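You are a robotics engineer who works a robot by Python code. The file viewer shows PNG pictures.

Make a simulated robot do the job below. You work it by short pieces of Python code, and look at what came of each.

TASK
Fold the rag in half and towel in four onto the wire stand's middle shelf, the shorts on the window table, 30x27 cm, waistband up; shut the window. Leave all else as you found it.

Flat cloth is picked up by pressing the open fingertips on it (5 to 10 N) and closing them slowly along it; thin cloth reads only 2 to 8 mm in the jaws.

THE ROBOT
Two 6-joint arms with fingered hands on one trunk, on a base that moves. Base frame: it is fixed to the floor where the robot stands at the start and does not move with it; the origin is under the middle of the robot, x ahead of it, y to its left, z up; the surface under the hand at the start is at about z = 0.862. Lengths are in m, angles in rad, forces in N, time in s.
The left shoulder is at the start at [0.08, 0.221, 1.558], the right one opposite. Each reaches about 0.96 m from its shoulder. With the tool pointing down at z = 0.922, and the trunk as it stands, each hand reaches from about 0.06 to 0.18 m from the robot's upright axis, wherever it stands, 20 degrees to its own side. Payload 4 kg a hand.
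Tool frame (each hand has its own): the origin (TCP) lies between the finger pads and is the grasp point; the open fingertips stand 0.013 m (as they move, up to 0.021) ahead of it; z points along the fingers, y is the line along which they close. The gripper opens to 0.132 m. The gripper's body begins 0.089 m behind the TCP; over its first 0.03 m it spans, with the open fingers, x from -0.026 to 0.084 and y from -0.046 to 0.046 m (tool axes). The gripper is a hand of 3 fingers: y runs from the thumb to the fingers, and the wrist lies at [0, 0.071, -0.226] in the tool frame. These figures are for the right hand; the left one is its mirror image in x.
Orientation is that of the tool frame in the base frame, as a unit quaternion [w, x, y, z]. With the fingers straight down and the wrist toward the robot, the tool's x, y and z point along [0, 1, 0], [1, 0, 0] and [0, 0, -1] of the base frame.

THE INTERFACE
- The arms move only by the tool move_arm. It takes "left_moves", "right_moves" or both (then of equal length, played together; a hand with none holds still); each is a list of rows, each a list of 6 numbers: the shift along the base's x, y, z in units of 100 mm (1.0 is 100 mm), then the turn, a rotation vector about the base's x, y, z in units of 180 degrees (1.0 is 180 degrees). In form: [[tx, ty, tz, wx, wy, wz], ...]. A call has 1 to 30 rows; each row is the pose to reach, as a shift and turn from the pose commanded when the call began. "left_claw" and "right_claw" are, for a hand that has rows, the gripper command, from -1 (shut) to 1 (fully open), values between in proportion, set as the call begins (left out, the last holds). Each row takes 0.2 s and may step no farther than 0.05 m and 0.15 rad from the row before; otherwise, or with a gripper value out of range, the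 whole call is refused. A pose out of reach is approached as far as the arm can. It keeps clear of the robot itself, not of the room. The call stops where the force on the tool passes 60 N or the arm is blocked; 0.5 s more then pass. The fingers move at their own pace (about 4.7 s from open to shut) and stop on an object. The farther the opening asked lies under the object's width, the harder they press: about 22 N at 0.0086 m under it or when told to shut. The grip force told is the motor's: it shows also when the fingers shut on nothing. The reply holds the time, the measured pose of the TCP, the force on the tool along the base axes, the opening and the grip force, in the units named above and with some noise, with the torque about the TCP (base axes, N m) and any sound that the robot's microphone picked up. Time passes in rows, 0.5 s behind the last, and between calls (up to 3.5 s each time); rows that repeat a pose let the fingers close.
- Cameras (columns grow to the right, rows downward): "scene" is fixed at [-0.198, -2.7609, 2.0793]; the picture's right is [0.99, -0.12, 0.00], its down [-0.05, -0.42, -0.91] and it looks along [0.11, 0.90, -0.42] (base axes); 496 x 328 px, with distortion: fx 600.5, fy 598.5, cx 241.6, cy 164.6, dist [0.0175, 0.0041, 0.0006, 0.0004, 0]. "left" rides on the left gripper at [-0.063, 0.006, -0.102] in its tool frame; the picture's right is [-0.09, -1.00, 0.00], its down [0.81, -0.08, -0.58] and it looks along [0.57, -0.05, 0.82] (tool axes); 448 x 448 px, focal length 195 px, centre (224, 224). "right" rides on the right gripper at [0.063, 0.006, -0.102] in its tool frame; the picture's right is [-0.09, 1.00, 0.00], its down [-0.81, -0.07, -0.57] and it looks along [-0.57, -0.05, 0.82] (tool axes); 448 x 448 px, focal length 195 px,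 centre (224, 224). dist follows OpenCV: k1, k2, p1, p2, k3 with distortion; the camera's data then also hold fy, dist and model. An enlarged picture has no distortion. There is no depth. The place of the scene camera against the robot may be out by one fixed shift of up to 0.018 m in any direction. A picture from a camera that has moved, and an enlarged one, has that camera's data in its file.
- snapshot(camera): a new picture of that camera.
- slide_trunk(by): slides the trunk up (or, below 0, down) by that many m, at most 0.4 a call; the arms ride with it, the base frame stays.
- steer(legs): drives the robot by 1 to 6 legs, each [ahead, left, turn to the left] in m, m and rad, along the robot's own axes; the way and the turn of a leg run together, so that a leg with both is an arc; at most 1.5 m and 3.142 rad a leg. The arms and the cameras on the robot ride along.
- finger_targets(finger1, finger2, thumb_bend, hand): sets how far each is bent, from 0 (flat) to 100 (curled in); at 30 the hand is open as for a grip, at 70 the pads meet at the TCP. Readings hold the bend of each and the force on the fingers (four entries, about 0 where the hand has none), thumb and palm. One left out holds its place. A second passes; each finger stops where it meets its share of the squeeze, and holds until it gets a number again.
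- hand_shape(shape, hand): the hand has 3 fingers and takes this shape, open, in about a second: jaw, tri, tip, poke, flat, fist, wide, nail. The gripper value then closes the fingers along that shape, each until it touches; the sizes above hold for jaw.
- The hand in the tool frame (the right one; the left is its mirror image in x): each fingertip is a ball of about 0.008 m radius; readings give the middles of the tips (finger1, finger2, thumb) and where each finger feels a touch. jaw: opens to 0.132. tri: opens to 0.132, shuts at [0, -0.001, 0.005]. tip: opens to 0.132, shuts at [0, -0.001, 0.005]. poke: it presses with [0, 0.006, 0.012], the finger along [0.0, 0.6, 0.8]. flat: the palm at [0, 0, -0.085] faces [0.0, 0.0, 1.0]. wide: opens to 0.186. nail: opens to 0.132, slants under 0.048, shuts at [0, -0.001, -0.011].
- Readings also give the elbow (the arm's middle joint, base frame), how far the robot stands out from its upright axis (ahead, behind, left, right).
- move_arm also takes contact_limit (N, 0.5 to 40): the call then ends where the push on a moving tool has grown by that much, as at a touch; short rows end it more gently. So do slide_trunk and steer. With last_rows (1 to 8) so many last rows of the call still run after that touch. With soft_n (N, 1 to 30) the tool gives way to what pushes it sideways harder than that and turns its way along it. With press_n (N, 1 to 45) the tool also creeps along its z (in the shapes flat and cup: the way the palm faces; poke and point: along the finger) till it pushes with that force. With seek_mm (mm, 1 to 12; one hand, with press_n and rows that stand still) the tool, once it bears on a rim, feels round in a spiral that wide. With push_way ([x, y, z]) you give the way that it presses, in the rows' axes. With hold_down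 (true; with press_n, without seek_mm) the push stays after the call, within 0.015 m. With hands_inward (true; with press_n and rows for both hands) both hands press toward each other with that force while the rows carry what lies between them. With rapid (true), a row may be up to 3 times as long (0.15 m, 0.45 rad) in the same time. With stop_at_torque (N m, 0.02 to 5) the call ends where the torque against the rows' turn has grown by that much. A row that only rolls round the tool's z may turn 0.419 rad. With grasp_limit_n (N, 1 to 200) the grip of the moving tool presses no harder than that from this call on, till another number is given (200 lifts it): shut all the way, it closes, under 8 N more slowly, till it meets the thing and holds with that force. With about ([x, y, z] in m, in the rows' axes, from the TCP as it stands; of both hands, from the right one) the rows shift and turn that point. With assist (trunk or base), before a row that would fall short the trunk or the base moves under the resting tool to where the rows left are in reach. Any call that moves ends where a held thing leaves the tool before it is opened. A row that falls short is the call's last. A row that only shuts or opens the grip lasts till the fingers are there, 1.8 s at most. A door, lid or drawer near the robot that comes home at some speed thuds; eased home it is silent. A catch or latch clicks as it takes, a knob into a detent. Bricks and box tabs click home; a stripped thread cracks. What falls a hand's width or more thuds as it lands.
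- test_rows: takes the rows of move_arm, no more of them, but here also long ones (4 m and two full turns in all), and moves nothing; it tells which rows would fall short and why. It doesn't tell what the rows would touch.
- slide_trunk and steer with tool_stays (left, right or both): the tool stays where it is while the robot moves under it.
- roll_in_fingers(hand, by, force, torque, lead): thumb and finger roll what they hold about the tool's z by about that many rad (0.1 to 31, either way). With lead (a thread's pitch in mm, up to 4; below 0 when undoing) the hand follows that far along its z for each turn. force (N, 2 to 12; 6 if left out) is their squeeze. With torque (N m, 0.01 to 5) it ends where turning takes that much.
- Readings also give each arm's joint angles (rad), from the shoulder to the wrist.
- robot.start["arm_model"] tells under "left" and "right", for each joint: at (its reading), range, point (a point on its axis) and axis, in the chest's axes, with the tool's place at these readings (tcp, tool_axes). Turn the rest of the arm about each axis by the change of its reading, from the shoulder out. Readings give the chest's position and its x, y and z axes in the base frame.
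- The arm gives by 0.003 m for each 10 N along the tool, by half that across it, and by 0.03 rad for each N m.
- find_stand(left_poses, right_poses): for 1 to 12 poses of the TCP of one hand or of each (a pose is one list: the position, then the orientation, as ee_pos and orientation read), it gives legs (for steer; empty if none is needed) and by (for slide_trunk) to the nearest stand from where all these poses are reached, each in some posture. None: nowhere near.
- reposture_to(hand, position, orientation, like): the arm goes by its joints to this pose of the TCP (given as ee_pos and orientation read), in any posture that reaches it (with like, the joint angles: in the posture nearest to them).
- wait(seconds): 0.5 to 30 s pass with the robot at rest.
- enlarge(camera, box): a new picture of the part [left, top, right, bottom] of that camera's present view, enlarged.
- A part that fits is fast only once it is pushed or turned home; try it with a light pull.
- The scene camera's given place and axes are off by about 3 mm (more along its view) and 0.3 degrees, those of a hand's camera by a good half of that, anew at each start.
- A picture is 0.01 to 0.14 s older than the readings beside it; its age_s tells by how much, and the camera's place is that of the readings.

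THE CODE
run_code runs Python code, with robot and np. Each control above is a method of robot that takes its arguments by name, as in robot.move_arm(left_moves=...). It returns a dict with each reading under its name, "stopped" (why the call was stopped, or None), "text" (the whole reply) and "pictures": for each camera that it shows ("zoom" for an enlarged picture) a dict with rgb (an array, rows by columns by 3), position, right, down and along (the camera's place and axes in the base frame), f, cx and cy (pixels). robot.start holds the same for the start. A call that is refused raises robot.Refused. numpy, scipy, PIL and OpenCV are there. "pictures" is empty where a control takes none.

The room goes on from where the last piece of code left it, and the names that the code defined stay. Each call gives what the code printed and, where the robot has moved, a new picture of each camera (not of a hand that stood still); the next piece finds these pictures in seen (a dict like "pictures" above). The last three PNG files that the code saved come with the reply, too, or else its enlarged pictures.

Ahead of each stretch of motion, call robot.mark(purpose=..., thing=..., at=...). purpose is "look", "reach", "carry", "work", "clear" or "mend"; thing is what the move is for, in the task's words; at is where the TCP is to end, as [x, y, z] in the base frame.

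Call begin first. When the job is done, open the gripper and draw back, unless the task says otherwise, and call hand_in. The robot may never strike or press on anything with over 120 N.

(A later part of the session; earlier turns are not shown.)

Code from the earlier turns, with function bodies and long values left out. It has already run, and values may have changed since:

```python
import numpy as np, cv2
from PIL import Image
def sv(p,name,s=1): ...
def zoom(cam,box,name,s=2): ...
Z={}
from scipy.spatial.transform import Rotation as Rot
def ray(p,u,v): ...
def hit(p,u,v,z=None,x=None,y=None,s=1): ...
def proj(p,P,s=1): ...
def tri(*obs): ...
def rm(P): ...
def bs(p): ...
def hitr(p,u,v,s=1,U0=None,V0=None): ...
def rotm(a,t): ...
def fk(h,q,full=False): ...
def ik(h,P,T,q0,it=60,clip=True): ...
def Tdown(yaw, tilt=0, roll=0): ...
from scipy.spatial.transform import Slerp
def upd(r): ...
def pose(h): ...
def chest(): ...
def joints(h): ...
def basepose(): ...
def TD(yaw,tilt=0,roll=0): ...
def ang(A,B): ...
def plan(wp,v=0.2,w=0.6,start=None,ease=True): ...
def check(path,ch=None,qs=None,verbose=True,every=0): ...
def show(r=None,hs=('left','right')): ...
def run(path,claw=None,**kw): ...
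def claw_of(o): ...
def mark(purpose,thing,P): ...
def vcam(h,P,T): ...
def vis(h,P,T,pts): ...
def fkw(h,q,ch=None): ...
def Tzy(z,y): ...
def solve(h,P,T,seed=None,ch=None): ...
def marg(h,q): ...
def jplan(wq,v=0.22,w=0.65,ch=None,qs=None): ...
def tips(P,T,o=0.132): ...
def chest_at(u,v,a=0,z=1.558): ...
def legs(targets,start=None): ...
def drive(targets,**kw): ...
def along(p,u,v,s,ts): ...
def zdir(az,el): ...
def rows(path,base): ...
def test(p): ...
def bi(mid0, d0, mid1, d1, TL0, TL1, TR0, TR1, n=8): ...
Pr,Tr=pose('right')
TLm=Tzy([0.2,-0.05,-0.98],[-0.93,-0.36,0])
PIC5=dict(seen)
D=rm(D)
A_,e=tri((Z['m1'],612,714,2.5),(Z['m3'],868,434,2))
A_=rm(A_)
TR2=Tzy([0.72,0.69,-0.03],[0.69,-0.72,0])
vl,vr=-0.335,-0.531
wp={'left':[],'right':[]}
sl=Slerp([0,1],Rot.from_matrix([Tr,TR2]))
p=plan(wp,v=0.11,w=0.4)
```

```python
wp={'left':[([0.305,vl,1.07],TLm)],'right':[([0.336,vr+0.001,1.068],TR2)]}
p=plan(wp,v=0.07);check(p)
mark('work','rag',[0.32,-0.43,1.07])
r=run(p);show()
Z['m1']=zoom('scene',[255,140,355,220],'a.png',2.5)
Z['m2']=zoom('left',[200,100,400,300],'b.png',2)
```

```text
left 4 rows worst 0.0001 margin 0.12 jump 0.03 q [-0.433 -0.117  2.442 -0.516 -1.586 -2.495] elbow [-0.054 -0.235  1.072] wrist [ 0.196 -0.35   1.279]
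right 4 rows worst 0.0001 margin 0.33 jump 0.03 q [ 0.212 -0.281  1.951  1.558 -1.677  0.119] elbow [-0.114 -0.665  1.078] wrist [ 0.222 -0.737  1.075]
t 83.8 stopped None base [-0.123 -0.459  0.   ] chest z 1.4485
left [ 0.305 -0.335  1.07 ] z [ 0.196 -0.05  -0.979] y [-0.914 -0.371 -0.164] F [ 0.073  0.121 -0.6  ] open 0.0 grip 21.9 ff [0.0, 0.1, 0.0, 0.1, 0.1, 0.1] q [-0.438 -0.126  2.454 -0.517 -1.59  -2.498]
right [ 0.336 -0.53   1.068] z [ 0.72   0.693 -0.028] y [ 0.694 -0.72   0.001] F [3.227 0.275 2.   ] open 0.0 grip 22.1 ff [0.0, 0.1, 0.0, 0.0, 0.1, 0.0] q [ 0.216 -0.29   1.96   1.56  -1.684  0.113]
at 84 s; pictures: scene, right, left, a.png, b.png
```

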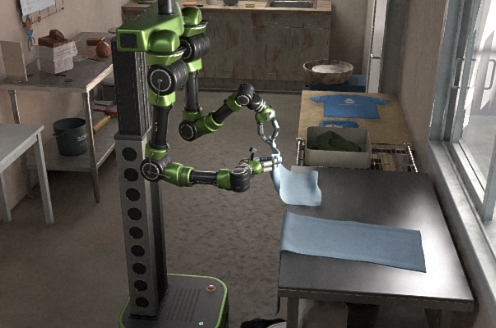

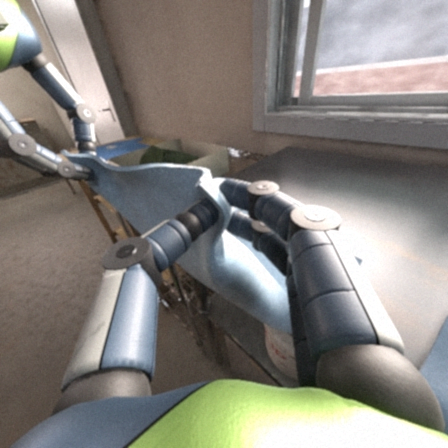

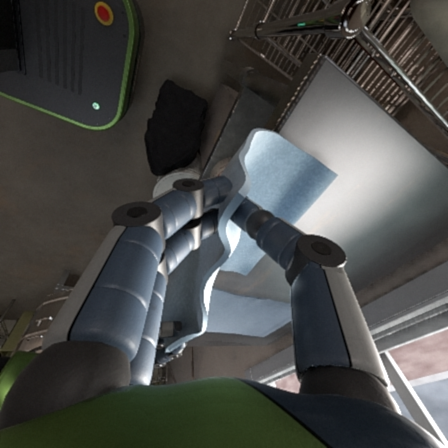

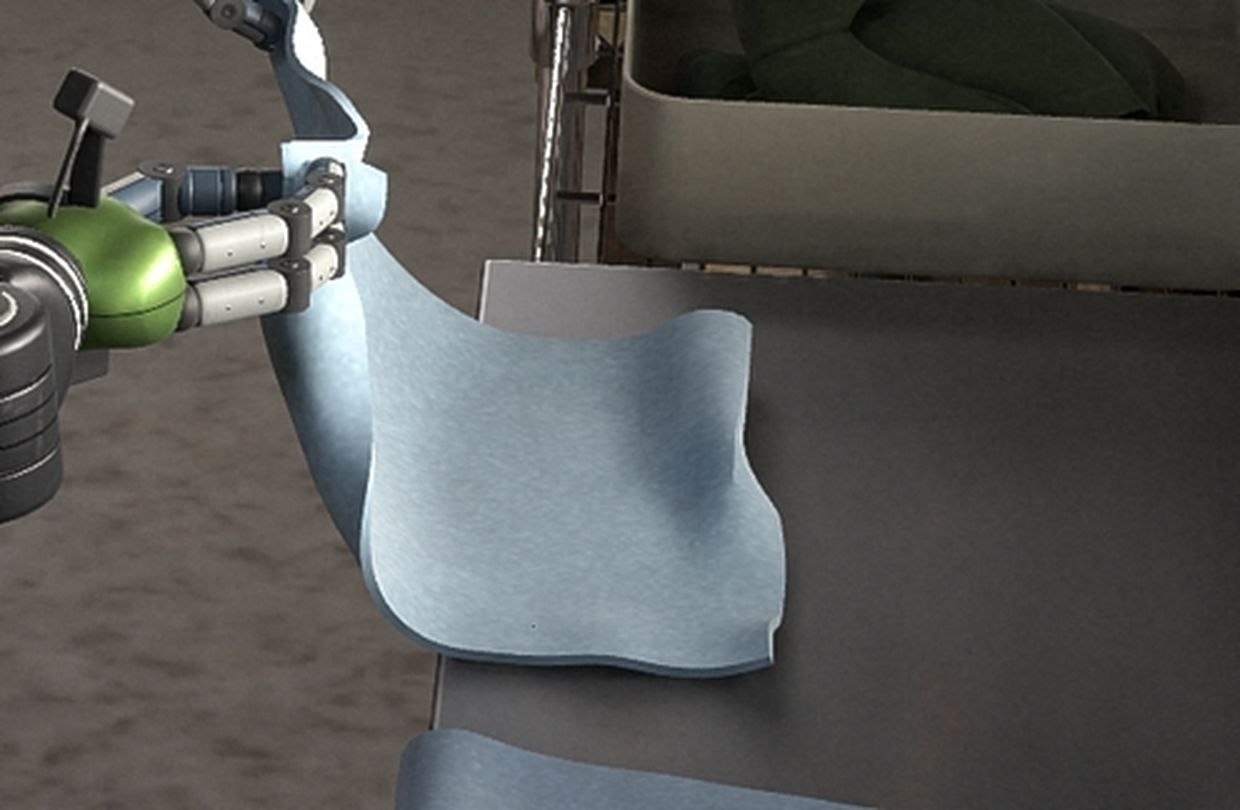

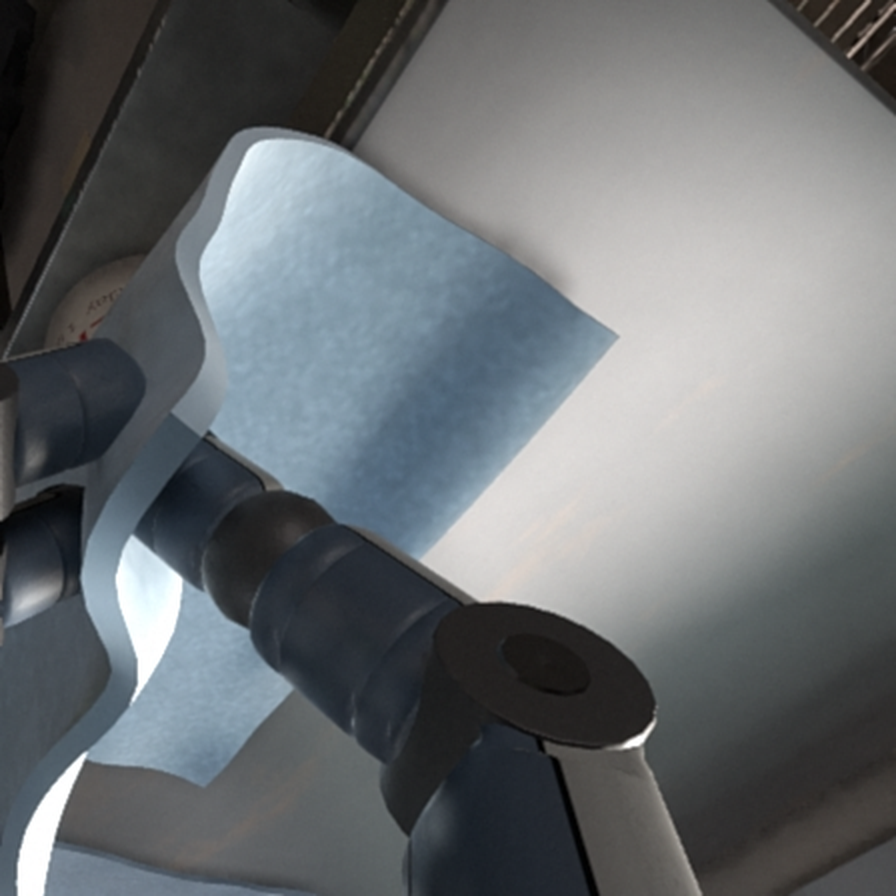

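```python
print(rm(tri((Z['m1'],752,324,2.5),(Z['m2'],619,337,2))[0]),rm(tri((Z['m1'],772,657,2.5),(Z['m2'],205,787,2))[0]))
wp={'left':[([0.283,vl,1.072],TLm)],'right':[([0.330,vr+0.003,1.068],TR2)]}
p=plan(wp,v=0.05);check(p)
r=run(p);show()
Z['m1']=zoom('scene',[255,140,355,220],'a.png',2.5)
Z['m2']=zoom('left',[200,100,400,300],'b.png',2)
```

```text
[ 0.514 -0.308  0.921] [ 0.524 -0.596  0.914]
left 4 rows worst 0.0001 margin 0.07 jump 0.02 q [-0.469 -0.166  2.496 -0.541 -1.603 -2.474] elbow [-0.071 -0.226  1.073] wrist [ 0.174 -0.35   1.281]
right 4 rows worst 0.0000 margin 0.33 jump 0.01 q [ 0.21  -0.297  1.964  1.557 -1.674  0.116] elbow [-0.12  -0.663  1.079] wrist [ 0.216 -0.735  1.075]
t 85.0 stopped None base [-0.123 -0.459  0.   ] chest z 1.4485
left [ 0.283 -0.335  1.072] z [ 0.203 -0.049 -0.978] y [-0.913 -0.371 -0.171] F [ 0.41  -0.414 -0.4  ] open 0.0 grip 22.4 ff [0.0, 0.0, 0.0, 0.0, 0.0, 0.1] q [-0.48  -0.178  2.51  -0.546 -1.602 -2.473]
right [ 0.33  -0.528  1.068] z [ 0.718  0.695 -0.025] y [ 0.696 -0.718  0.002] F [3.275 0.081 1.8  ] open 0.0 grip 22.3 ff [0.1, 0.0, 0.0, 0.0, 0.1, 0.1] q [ 0.213 -0.305  1.972  1.56  -1.682  0.11 ]
at 85 s; pictures: scene, right, left, a.png, b.png
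```

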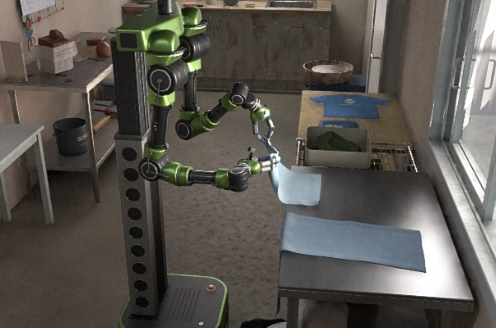

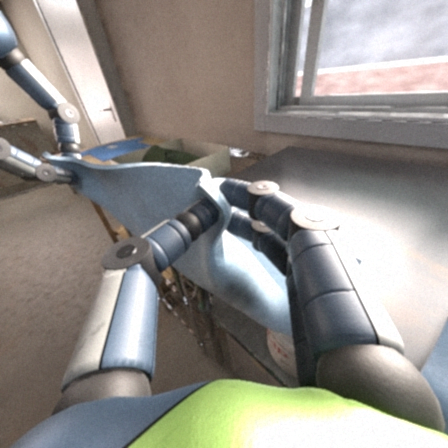

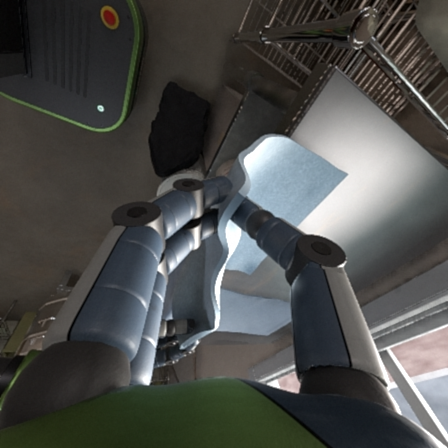

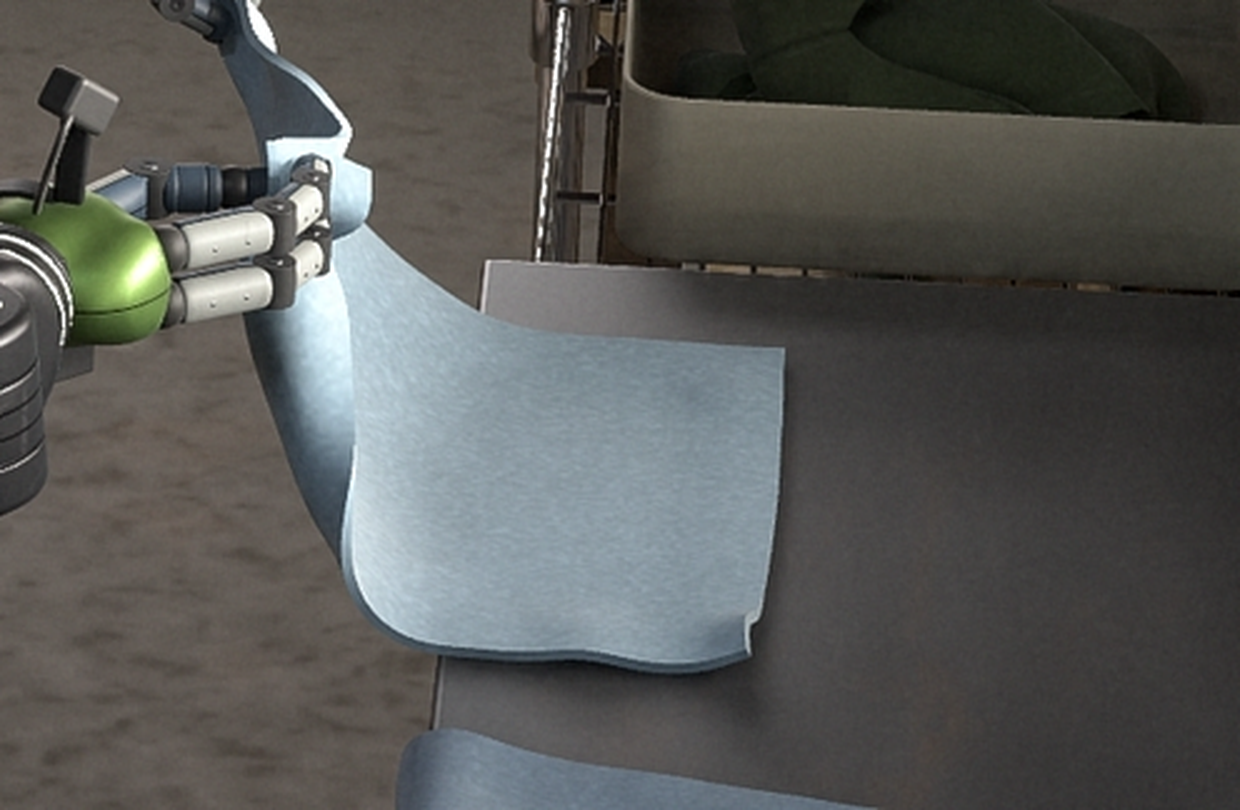

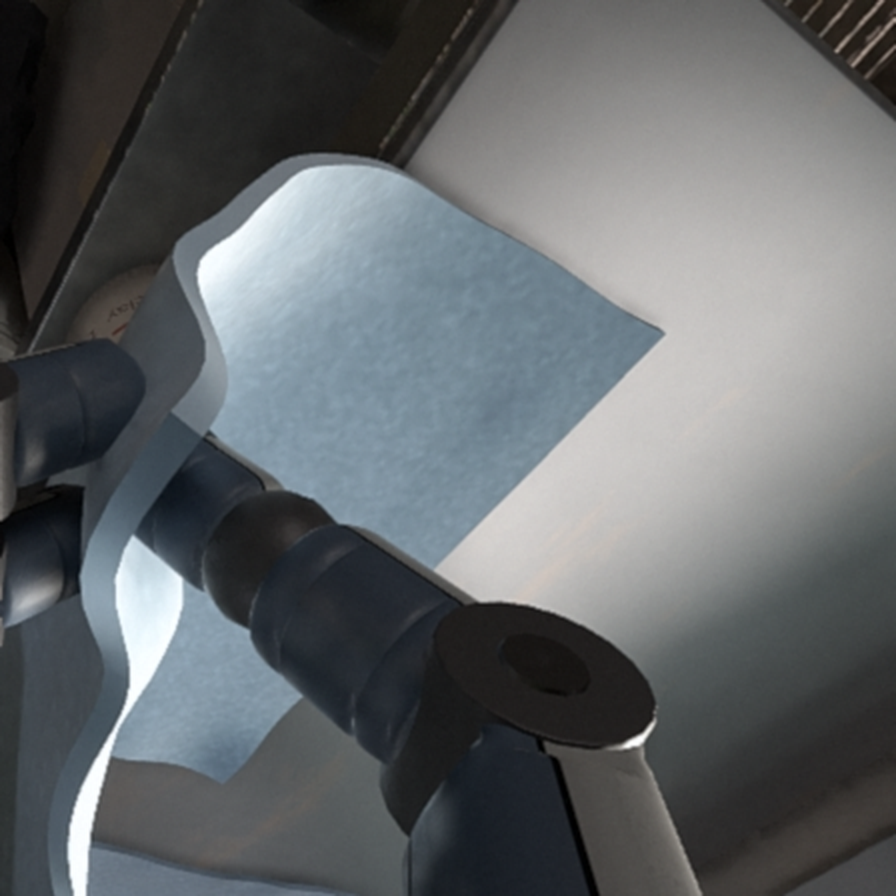

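```python
D=rm(tri((Z['m1'],784,348,2.5),(Z['m2'],664,333,2))[0]);A_=rm(tri((Z['m1'],748,650,2.5),(Z['m2'],224,782,2))[0]);print(D,A_)
TRe=TD(-90,10);TLe=Tzy([-0.25,0.0,-0.97],[-0.96,-0.22,0])
sr=Slerp([0,1],Rot.from_matrix([TR2,TRe]));sl=Slerp([0,1],Rot.from_matrix([TLm,TLe]))
wp={'left':[([0.37,-0.328,1.072],sl(0.25).as_matrix()),([0.455,-0.322,1.025],sl(0.6).as_matrix()),([0.493,-0.32,0.97],sl(0.9).as_matrix()),([0.498,-0.32,0.942],TLe)],
    'right':[([0.385,-0.524,1.062],sr(0.3).as_matrix()),([0.45,-0.519,1.02],sr(0.65).as_matrix()),([0.483,-0.517,0.968],sr(0.92).as_matrix()),([0.488,-0.517,0.942],TRe)]}
p=plan(wp,v=0.10,w=0.5);check(p)
if test(p):
    mark('work','rag',[0.49,-0.42,0.94])
    r=run(p);show()
    Z['m1']=zoom('scene',[260,145,350,215],'a.png',2.5)
```

```text
[ 0.528 -0.302  0.908] [ 0.514 -0.593  0.915]
left 17 rows worst 0.0000 margin 0.09 jump 0.09 q [-0.182  0.473  1.336 -0.225 -1.415 -2.757] elbow [ 0.152 -0.274  1.133] wrist [ 0.488 -0.336  1.178]
right 17 rows worst 0.0000 margin 0.35 jump 0.14 q [-0.181  0.356  1.479  0.655 -1.531  1.765] elbow [ 0.114 -0.649  1.111] wrist [ 0.449 -0.588  1.164]
every row is in reach
t 89.2 stopped None base [-0.123 -0.459  0.   ] chest z 1.4485
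left [ 0.498 -0.321  0.941] z [-0.252  0.002 -0.968] y [-0.941 -0.234  0.244] F [-0.139 -3.637  0.6  ] open 0.0 grip 22.4 ff [0.0, 0.1, 0.0, 0.0, 0.1, 0.0] q [-0.187  0.457  1.372 -0.23  -1.433 -2.752]
right [ 0.488 -0.516  0.943] z [ 0.165 -0.004 -0.986] y [ 0.    -1.     0.004] F [1.061 3.657 0.7  ] open 0.0 grip 22.0 ff [0.1, 0.0, 0.0, 0.0, 0.0, 0.0] q [-0.185  0.346  1.508  0.649 -1.546  1.782]
at 89 s; pictures: scene, right, left, a.png
```

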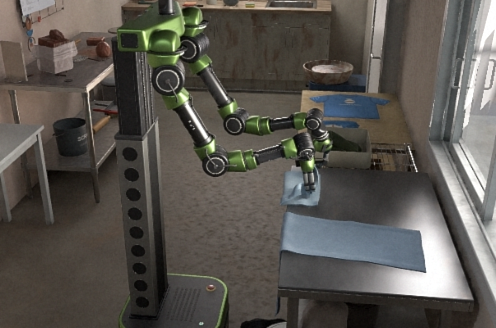

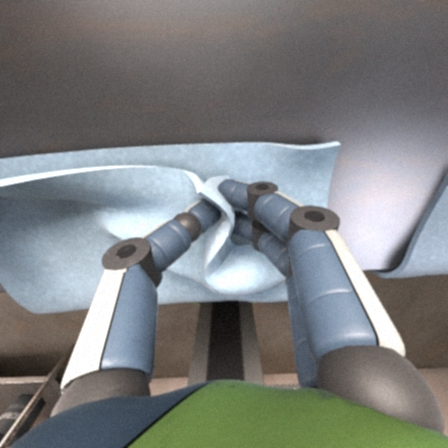

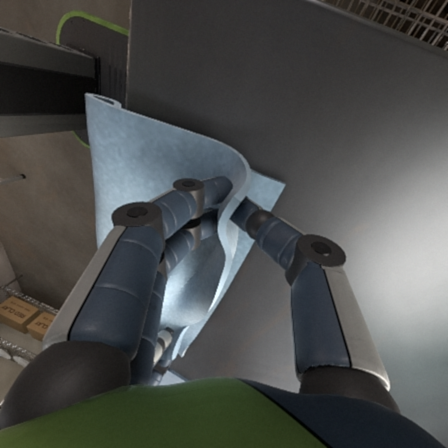

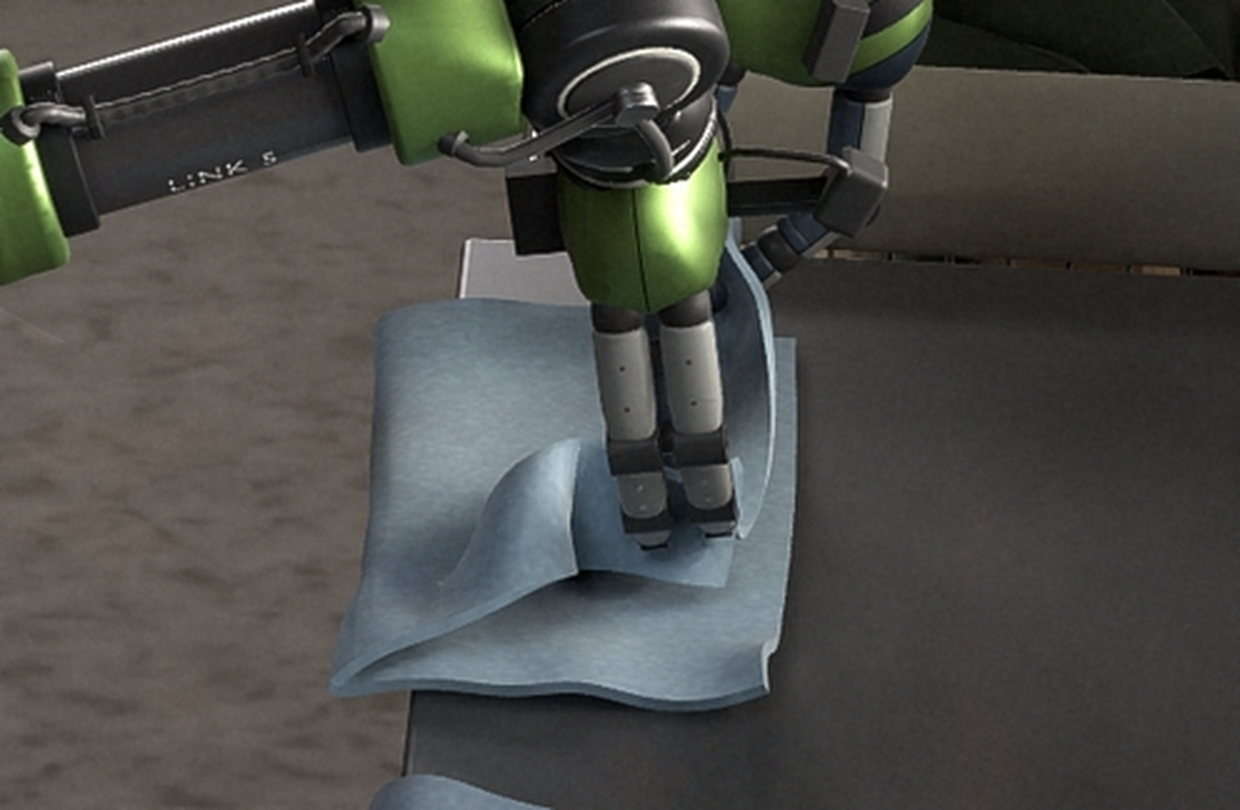

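```python
Trel=TD(-98,10,-28);Prel=np.array([0.495,-0.521,0.952])
p=plan({'right':[(Prel,Trel)]},v=0.05,w=0.45);check(p)
mark('clear','rag',Prel)
r=run(p)
r=run({'right':[(Prel,Trel)]*3+[(Prel+[0,-0.002*i,0.006*i],Trel) for i in range(1,7)]},claw={'right':claw_of(0.06)});show()
Z['m1']=zoom('scene',[260,145,350,215],'a.png',2.5)
```

```text
right 7 rows worst 0.0000 margin 0.44 jump 0.10 q [-0.386  0.481  1.336  0.095 -1.563  2.089] elbow [ 0.145 -0.601  1.134] wrist [ 0.461 -0.472  1.181]
t 93.8 stopped None base [-0.123 -0.459  0.   ] chest z 1.4485
left [ 0.498 -0.32   0.942] z [-0.251  0.004 -0.968] y [-0.941 -0.235  0.243] F [ 0.048 -0.194  0.4  ] open 0.0 grip 22.2 ff [0.0, 0.0, 0.0, 0.1, 0.0, 0.0] q [-0.187  0.456  1.374 -0.234 -1.435 -2.752]
right [ 0.494 -0.538  0.986] z [ 0.086 -0.492 -0.866] y [-0.208 -0.859  0.468] F [0.611 0.87  0.4  ] open 0.0606 grip 0.0 ff [0.1, 0.0, 0.0, 0.0, 0.0, 0.0] q [-0.363  0.469  1.459  0.093 -1.674  2.08 ]
at 94 s; pictures: scene, right, a.png
```

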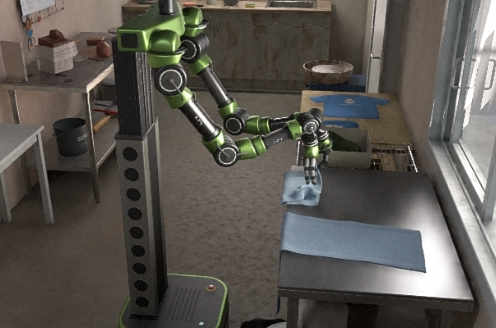

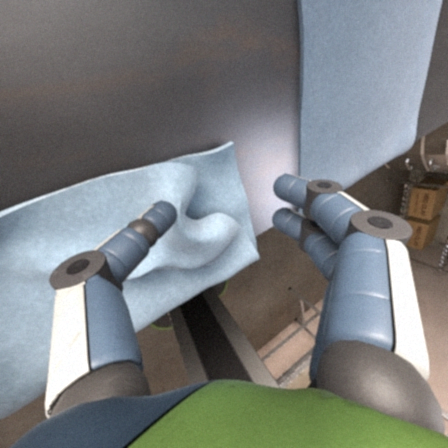

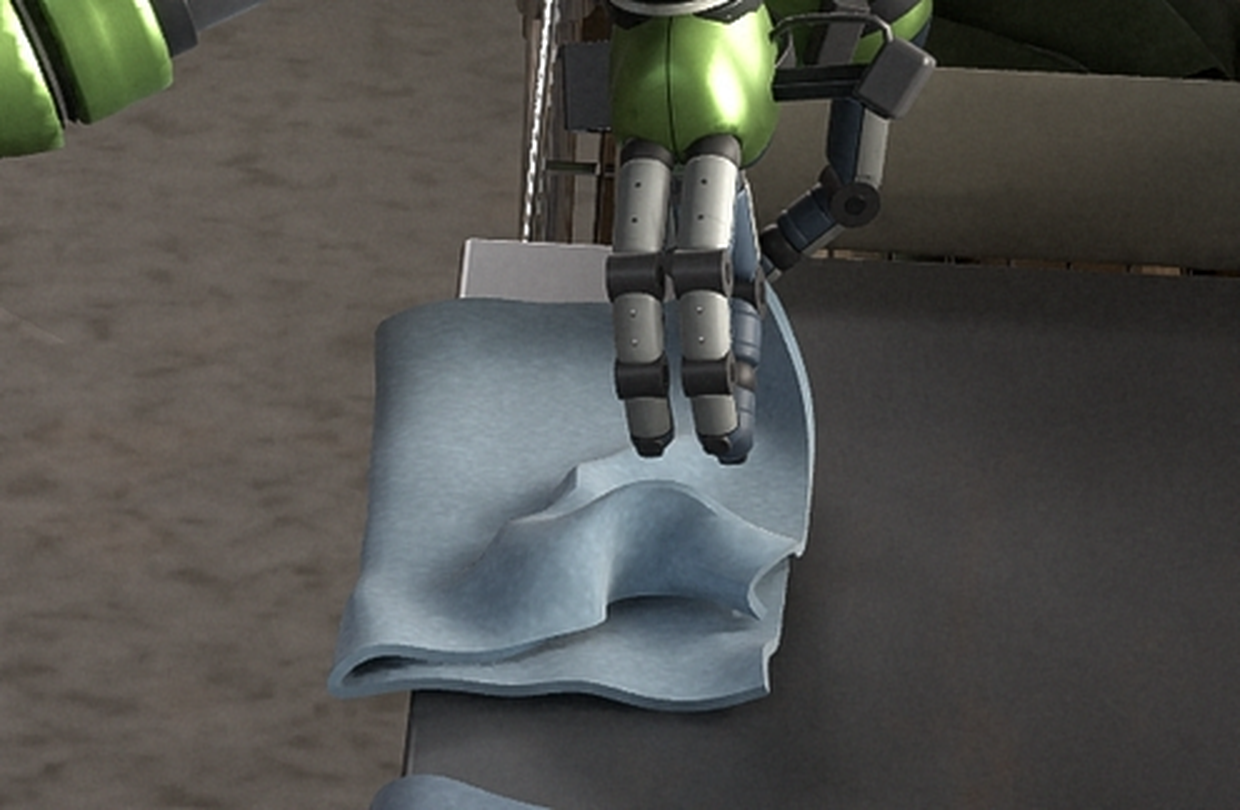

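```python
show()
def crop(p,box,name,s=4):
    im=Image.fromarray(p['rgb']).crop(box);im=im.resize((im.width*s,im.height*s),Image.LANCZOS)
    a=np.array(im).astype(float)/255;a=(a**0.7*255).astype(np.uint8);Image.fromarray(a).save(name)
crop(PIC5['left'],(180,0,448,140),'a.png',4)
crop(PIC5['right'],(0,170,220,320),'b.png',5)
for z in (0,0.1,0.2,0.3,0.4,0.5,0.6,0.7,0.86):
    print(z,proj(PIC5['left'],bs([0.42,-0.166,z]))-[180,0],proj(PIC5['right'],bs([[0.42,-0.166,z],[0.42,0.195,z]])).ravel()-[0,170,0,170])
Z['n1']=zoom('right',[0,100,300,400],'c.png',2)
```

```text
t 93.8 stopped None base [-0.123 -0.459  0.   ] chest z 1.4485
left [ 0.498 -0.32   0.942] z [-0.251  0.004 -0.968] y [-0.941 -0.235  0.243] F [ 0.048 -0.194  0.4  ] open 0.0 grip 22.2 ff [0.0, 0.0, 0.0, 0.1, 0.0, 0.0] q [-0.187  0.456  1.374 -0.234 -1.435 -2.752]
right [ 0.494 -0.538  0.986] z [ 0.086 -0.492 -0.866] y [-0.208 -0.859  0.468] F [0.611 0.87  0.4  ] open 0.0606 grip 0.0 ff [0.1, 0.0, 0.0, 0.0, 0.0, 0.0] q [-0.363  0.469  1.459  0.093 -1.674  2.08 ]
0 [[36.6   20.935]] [182.752 124.613 131.645 107.751]
0.1 [[39.934 18.868]] [177.577 120.967 123.059 103.124]
0.2 [[43.985 16.357]] [171.499 116.684 113.095  97.755]
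0.3 [[49.013 13.24 ]] [164.258 111.582 101.391  91.448]
0.4 [[55.417  9.27 ]] [155.485 105.401  87.448  83.935]
0.5 [[63.854  4.04 ]] [144.636  97.756  70.557  74.832]
0.6 [[75.475 -3.163]] [130.874  88.059  49.67   63.577]
0.7 [[ 92.498 -13.715]] [112.847  75.357  23.182  49.303]
0.86 [[145.952 -46.85 ]] [ 68.545  44.141 -38.017  16.325]
at 94 s; pictures: a.png, b.png, c.png
```

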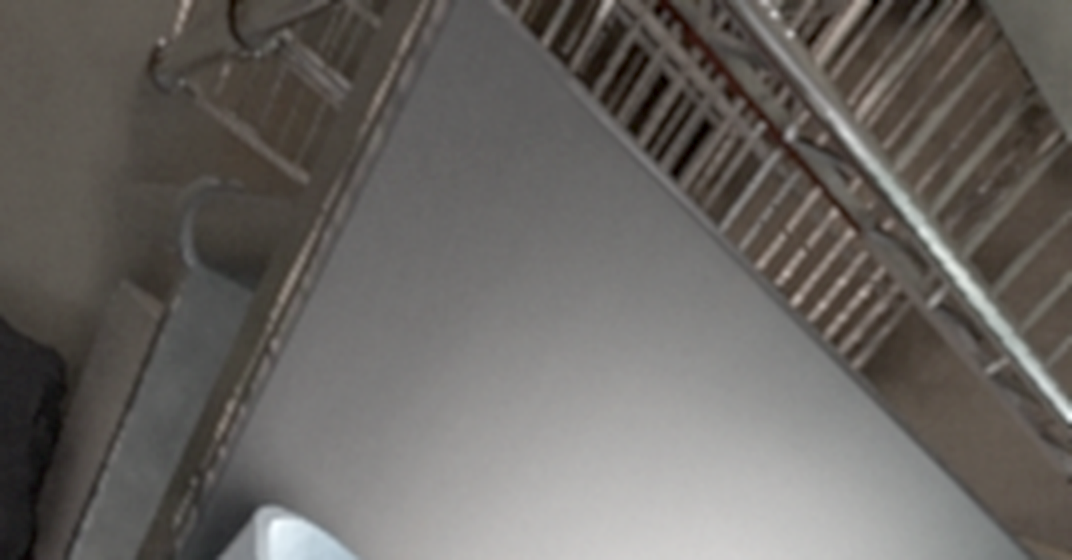

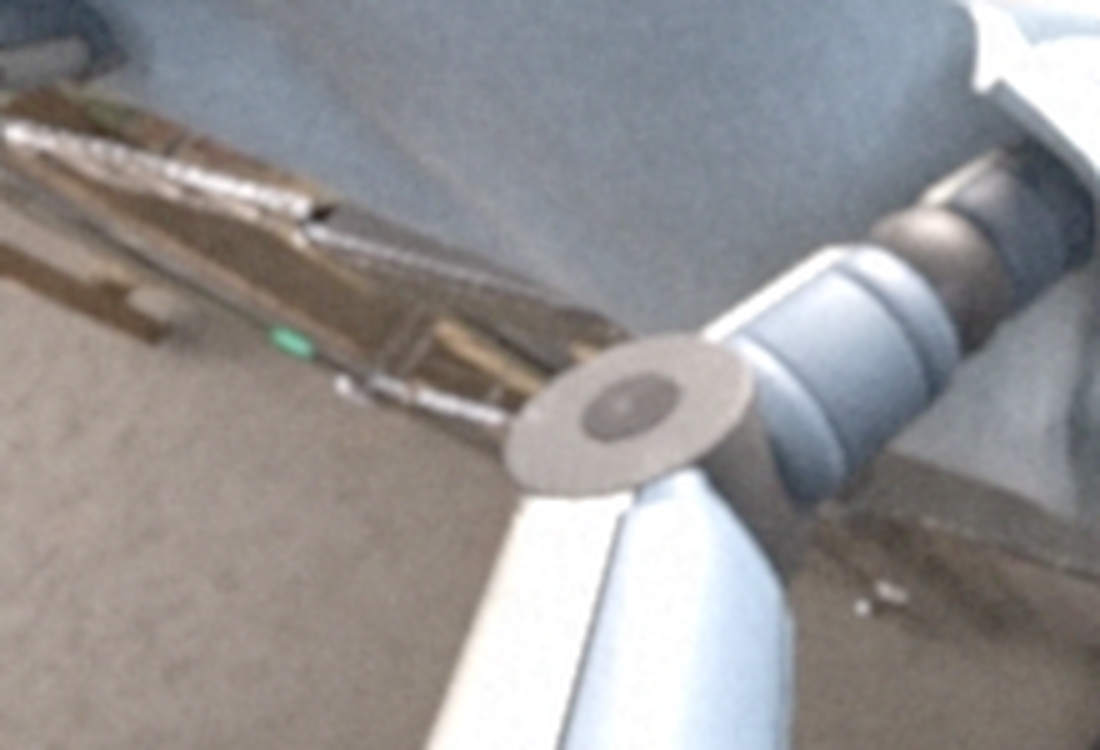

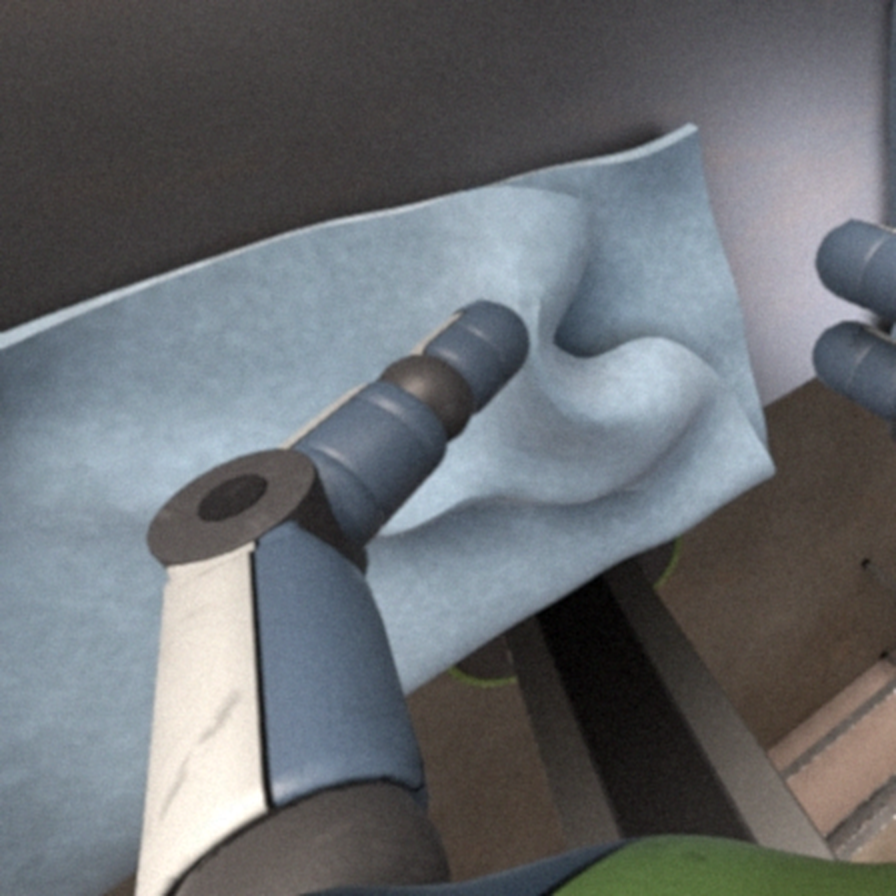

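```python
def TH(az=0,el=0,roll=0):
    z=zdir(az,el);return Tzy(z,[0,0,1])@rotm([0,0,1],np.radians(roll))
print(rm(hit(Z['n1'],773,470,z=0.905,s=2)),rm(hit(Z['n1'],405,697,z=0.905,s=2)),rm(hit(Z['m1'],332,685,z=0.90,s=2.5)),rm(hit(Z['m1'],376,330,z=0.905,s=2.5)))
for h in ('left','right'):
 for az in (0,-15,15):
  for el in (0,-15):
    T=TH(az,el)
    o=[]
    for P in ([0.31,-0.447,0.92],[0.374,-0.447,0.907],[0.33,-0.447,1.08]):
        q,e=solve(h,P,T,[0,0,2,0,-1,0]);o.append(q)
    print(h,az,el,*o,round(e,4))
for bu in (-0.2,-0.08):
  ch=chest_at(bu,-0.2,0,0.98)
  for P in ([0.27,0.015,0.70],[0.5,0.015,0.69],[0.88,0.015,0.68],[0.72,0.015,0.54],[0.48,0.015,0.54]):
    q,e=solve('left',P,TH(0,-10),[0,0,2,0,-1,0],ch);pts=fk('left',q,True)[2];print(bu,P,q,round(e,3),ch[1]@pts[2]+ch[0],ch[1]@pts[4]+ch[0])
```

```text
[ 0.369 -0.592  0.905] [ 0.374 -0.423  0.905] [ 0.363 -0.585  0.9  ] [ 0.363 -0.308  0.905]
left 0 0 [-1.014 -0.326  1.741 -0.849 -1.048  1.318] [-0.824 -0.216  1.613 -0.803 -0.897  1.18 ] [-0.948 -0.309  2.197 -0.693 -1.346  0.914] 0.0
left 0 -15 [-0.93  -0.315  1.898 -0.509 -1.232  1.016] [-0.761 -0.199  1.763 -0.451 -1.138  0.863] [-0.871 -0.214  2.291 -0.456 -1.645  0.736] 0.0
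left -15 0 [-0.832 -0.433  1.814 -0.681 -0.716  0.94 ] [-0.644 -0.303  1.684 -0.521 -0.611  0.692] [-0.764 -0.423  2.278 -0.429 -1.088  0.548] 0.0002
left -15 -15 [-0.77  -0.407  1.964 -0.331 -1.033  0.602] [-0.609 -0.271  1.825 -0.237 -0.985  0.42 ] [-0.712 -0.307  2.366 -0.253 -1.499  0.396] 0.0002
left 15 0 [-1.095 -0.185  1.624 -0.882 -1.323  1.534] [-0.925 -0.086  1.49  -0.881 -1.171  1.451] [-1.037 -0.162  2.072 -0.83  -1.592  1.14 ] 0.0
left 15 -15 [-1.012 -0.191  1.795 -0.587 -1.43   1.307] [-0.855 -0.087  1.657 -0.562 -1.316  1.191] [-0.959 -0.092  2.175 -0.587 -1.804  1.   ] 0.0
right 0 0 [-1.056 -0.28   1.705 -0.853 -1.086  1.34 ] [-0.871 -0.176  1.577 -0.816 -0.934  1.216] [-0.993 -0.26   2.159 -0.712 -1.38   0.94 ] 0.0001
right 0 -15 [-0.975 -0.269  1.862 -0.521 -1.262  1.052] [-0.809 -0.16   1.728 -0.469 -1.162  0.908] [-0.918 -0.169  2.251 -0.475 -1.668  0.77 ] 0.0
right -15 0 [-1.125 -0.136  1.579 -0.882 -1.348  1.551] [-0.961 -0.041  1.443 -0.884 -1.197  1.476] [-1.07  -0.113  2.026 -0.84  -1.616  1.159] 0.0
right -15 -15 [-1.047 -0.144  1.752 -0.591 -1.452  1.334] [-0.894 -0.044  1.613 -0.569 -1.335  1.225] [-0.995 -0.046  2.129 -0.597 -1.82   1.027] 0.0
right 15 0 [-0.896 -0.393  1.789 -0.712 -0.767  0.997] [-0.707 -0.269  1.657 -0.576 -0.649  0.776] [-0.829 -0.379  2.249 -0.472 -1.128  0.604] 0.0
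right 15 -15 [-0.832 -0.366  1.936 -0.361 -1.066  0.664] [-0.668 -0.238  1.798 -0.271 -1.006  0.487] [-0.774 -0.265  2.334 -0.285 -1.523  0.446] 0.0
-0.2 [0.27, 0.015, 0.7] [-0.032 -0.396  2.566 -0.021 -1.565  0.025] 0.052 [-0.229  0.024  0.619] [0.074 0.015 0.781]
-0.2 [0.5, 0.015, 0.69] [-0.014  0.21   2.013 -0.009 -1.525  0.011] 0.0 [-0.005  0.019  0.621] [0.29  0.015 0.799]
-0.2 [0.88, 0.015, 0.68] [-0.007  1.17   0.335 -0.005 -0.793  0.008] 0.094 [0.24  0.018 0.869] [0.579 0.016 0.808]
-0.2 [0.72, 0.015, 0.54] [-0.009  0.834  0.529 -0.01  -0.665  0.015] 0.0 [0.183 0.018 0.756] [0.51  0.015 0.649]
-0.2 [0.48, 0.015, 0.54] [-0.015  0.029  1.776 -0.011 -1.107  0.016] 0.0 [-0.071  0.02   0.606] [0.27  0.015 0.649]
-0.08 [0.27, 0.015, 0.7] [-0.097 -1.061  2.566 -0.069 -1.145  0.103] 0.203 [-0.307  0.051  0.764] [0.03  0.018 0.704]
-0.08 [0.5, 0.015, 0.69] [-0.02  -0.082  2.368 -0.013 -1.587  0.015] 0.0 [0.007 0.021 0.603] [0.29  0.015 0.799]
-0.08 [0.88, 0.015, 0.68] [-0.009  0.944  0.731 -0.007 -0.977  0.01 ] 0.0 [0.326 0.018 0.791] [0.67  0.015 0.789]
-0.08 [0.72, 0.015, 0.54] [-0.011  0.356  1.346 -0.009 -1.003  0.013] 0.0 [0.166 0.019 0.642] [0.51  0.015 0.649]
-0.08 [0.48, 0.015, 0.54] [-0.022 -0.292  2.086 -0.016 -1.096  0.024] 0.0 [-0.072  0.022  0.61 ] [0.27  0.015 0.649]
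at 94 s; pictures: none, as the robot has not moved
```

```python
Pl,Tl=pose('left');Pr,Tr=pose('right')
TC=TH(-8,-25);PC=np.array([0.383,-0.447,0.913])
q1,e1=solve('left',[0.50,-0.33,1.02],TD(-150,0,-5));print(q1,e1)
q2,e2=solve('left',[0.335,-0.43,1.0],TH(-8,-32),[-0.7,-0.2,2,-0.3,-1.3,0.6]);print(q2,e2)
q3,e3=solve('left',[0.325,-0.44,0.92],TC,q2);print(q3,e3)
TRo=Tzy(zdir(25,-30),zdir(-65,0))
qa,ea=solve('right',[0.48,-0.60,1.05],TD(-95,20,-15));qb,eb=solve('right',[0.42,-0.66,1.13],Tzy(zdir(18,-42),zdir(-72,0)));qc,ec=solve('right',[0.41,-0.66,1.15],TRo);print(qa,qb,qc,ea,eb,ec)
p0_=plan({'left':[(Pl+[0.004,0,0.002],Tl),(Pl+[0.022,0,0.03],Tl)]},v=0.025,ease=False)
print(len(p0_['left']))
p=jplan({'left':[q1,q2,q3],'right':[qa,qb,qc]},w=0.7);check(p)
for (P,T),(P2,T2) in zip(p['left'],p['right']): print(P,T[:,2],'low',tips(P,T,0.055)[:,2].min().round(3),'wr',P+T@[0,0.071,-0.226],'|',P2)
```

```text
[-0.232  0.445  1.606 -0.404 -1.579 -2.488] 9.085979649765303e-07
[-0.644 -0.21   2.203 -0.151 -1.714  0.461] 2.4044671067800707e-06
[-0.734 -0.306  1.986 -0.247 -1.32   0.612] 6.837693790801824e-06
[-0.168  0.313  1.88   0.342 -1.737  1.884] [ 0.297  0.076  2.236  1.092 -1.849  1.23 ] [ 0.393  0.024  2.235  1.278 -1.838  0.999] 5.5820227207900834e-05 2.162869992599989e-05 3.479770432727883e-06
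8
left 25 rows worst 0.0000 margin 0.26 jump 0.21 q [-0.734 -0.306  1.986 -0.247 -1.32   0.612] elbow [-0.103 -0.185  1.08 ] wrist [ 0.152 -0.416  1.079]
right 25 rows worst 0.0000 margin 0.16 jump 0.16 q [ 0.393  0.024  2.235  1.278 -1.838  0.999] elbow [-0.003 -0.696  1.075] wrist [ 0.263 -0.807  1.263]
[ 0.496 -0.307  0.949] [-0.248  0.049 -0.968] low 0.937 wr [ 0.486 -0.338  1.184] | [ 0.496 -0.545  1.002]
[ 0.498 -0.304  0.976] [-0.198  0.058 -0.978] low 0.966 wr [ 0.478 -0.344  1.209] | [ 0.494 -0.567  1.026]
[ 0.501 -0.32   1.005] [-0.118 -0.003 -0.993] low 0.997 wr [ 0.465 -0.352  1.237] | [ 0.487 -0.59   1.043]
[ 0.501 -0.341  1.023] [-0.047 -0.088 -0.995] low 1.016 wr [ 0.452 -0.359  1.254] | [ 0.48  -0.606  1.053]
[ 0.496 -0.363  1.023] [ 0.007 -0.179 -0.984] low 1.016 wr [ 0.439 -0.366  1.253] | [ 0.477 -0.613  1.057]
[ 0.49  -0.384  1.022] [ 0.061 -0.263 -0.963] low 1.014 wr [ 0.425 -0.373  1.25 ] | [ 0.474 -0.619  1.06 ]
[ 0.484 -0.404  1.021] [ 0.117 -0.34  -0.933] low 1.011 wr [ 0.411 -0.379  1.246] | [ 0.471 -0.623  1.063]
[ 0.478 -0.421  1.021] [ 0.177 -0.407 -0.896] low 1.009 wr [ 0.397 -0.385  1.241] | [ 0.469 -0.628  1.066]
[ 0.472 -0.437  1.021] [ 0.239 -0.463 -0.854] low 1.007 wr [ 0.383 -0.39   1.236] | [ 0.466 -0.632  1.07 ]
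[ 0.466 -0.45   1.022] [ 0.303 -0.506 -0.807] low 1.006 wr [ 0.369 -0.394  1.231] | [ 0.463 -0.635  1.073]
[ 0.46  -0.46   1.023] [ 0.368 -0.537 -0.759] low 1.004 wr [ 0.355 -0.399  1.226] | [ 0.461 -0.638  1.077]
[ 0.454 -0.469  1.024] [ 0.433 -0.555 -0.71 ] low 1.003 wr [ 0.34  -0.402  1.221] | [ 0.458 -0.641  1.08 ]
[ 0.447 -0.474  1.025] [ 0.497 -0.559 -0.663] low 1.002 wr [ 0.325 -0.405  1.216] | [ 0.455 -0.644  1.084]
[ 0.439 -0.478  1.026] [ 0.56  -0.55  -0.619] low 1.001 wr [ 0.31  -0.408  1.212] | [ 0.452 -0.647  1.088]
[ 0.431 -0.479  1.026] [ 0.619 -0.529 -0.58 ] low 0.999 wr [ 0.295 -0.409  1.207] | [ 0.449 -0.649  1.093]
[ 0.422 -0.477  1.026] [ 0.674 -0.495 -0.548] low 0.997 wr [ 0.28  -0.411  1.203] | [ 0.445 -0.651  1.097]
[ 0.412 -0.474  1.025] [ 0.724 -0.451 -0.522] low 0.995 wr [ 0.264 -0.412  1.199] | [ 0.442 -0.653  1.102]
[ 0.401 -0.468  1.023] [ 0.767 -0.397 -0.505] low 0.992 wr [ 0.249 -0.412  1.196] | [ 0.438 -0.655  1.107]
[ 0.388 -0.46   1.02 ] [ 0.801 -0.334 -0.497] low 0.988 wr [ 0.233 -0.412  1.192] | [ 0.435 -0.656  1.112]
[ 0.374 -0.451  1.015] [ 0.826 -0.264 -0.497] low 0.983 wr [ 0.218 -0.411  1.189] | [ 0.431 -0.658  1.117]
[ 0.357 -0.44   1.009] [ 0.84  -0.188 -0.508] low 0.977 wr [ 0.201 -0.409  1.185] | [ 0.426 -0.659  1.123]
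[ 0.332 -0.429  0.996] [ 0.837 -0.113 -0.536] low 0.964 wr [ 0.181 -0.409  1.177] | [ 0.421 -0.66   1.131]
[ 0.315 -0.433  0.974] [ 0.851 -0.107 -0.514] low 0.942 wr [ 0.159 -0.412  1.151] | [ 0.413 -0.66   1.141]
[ 0.321 -0.44   0.94 ] [ 0.888 -0.122 -0.444] low 0.906 wr [ 0.152 -0.415  1.104] | [ 0.41  -0.66   1.149]
[ 0.325 -0.44   0.92 ] [ 0.897 -0.126 -0.423] low 0.886 wr [ 0.152 -0.416  1.08 ] | [ 0.41 -0.66  1.15]
at 94 s; pictures: none, as the robot has not moved
```

```python
mark('clear','rag',Pl+[0.022,0,0.03])
r=run({'left':[(Pl,Tl)]*2+p0_['left']},claw={'left':claw_of(0.055)});show(hs=['left'])
Z['m1']=zoom('scene',[260,145,350,215],'a.png',2)
q1,e1=solve('left',[0.51,-0.34,1.025],TD(-145,0,-5))
p=jplan({'left':[q1,q2,q3],'right':[qa,qb,qc]},w=0.7);check(p)
print(min(tips(P,T,0.055)[:,2].min() for P,T in p['left'][:-3]))
if test(p):
    mark('reach','rag',PC)
    r=run(p);show()
    Z['m2']=zoom('scene',[250,145,340,215],'b.png',2.5)
```

```text
t 96.8 stopped None base [-0.123 -0.459  0.   ] chest z 1.4485
left [ 0.52  -0.319  0.972] z [-0.251  0.004 -0.968] y [-0.941 -0.235  0.243] F [0.194 0.048 0.2  ] open 0.0548 grip 0.0 ff [0.0, 0.1, 0.0, 0.1, 0.1, 0.1] q [-0.18   0.534  1.337 -0.229 -1.471 -2.77 ]
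left 26 rows worst 0.0000 margin 0.24 jump 0.19 q [-0.734 -0.306  1.986 -0.247 -1.32   0.612] elbow [-0.103 -0.185  1.08 ] wrist [ 0.152 -0.416  1.079]
right 26 rows worst 0.0000 margin 0.16 jump 0.13 q [ 0.393  0.024  2.235  1.278 -1.838  0.999] elbow [-0.003 -0.696  1.075] wrist [ 0.263 -0.807  1.263]
0.9608429617361504
every row is in reach
t 103.3 stopped None base [-0.123 -0.459  0.   ] chest z 1.4485
left [ 0.325 -0.441  0.921] z [ 0.898 -0.121 -0.424] y [ 0.42  -0.06   0.906] F [-0.607 -0.045 -0.4  ] open 0.0548 grip 0.0 ff [0.0, 0.1, 0.1, 0.0, 0.0, 0.0] q [-0.744 -0.307  1.993 -0.253 -1.33   0.623]
right [ 0.41  -0.661  1.15 ] z [ 0.787  0.361 -0.5  ] y [ 0.42  -0.907  0.005] F [ 2.375 -0.448  0.5  ] open 0.0604 grip 0.2 ff [0.0, 0.1, 0.0, 0.0, 0.1, 0.0] q [ 0.394  0.017  2.246  1.274 -1.838  0.998]
at 103 s; pictures: scene, right, left, a.png, b.png
```

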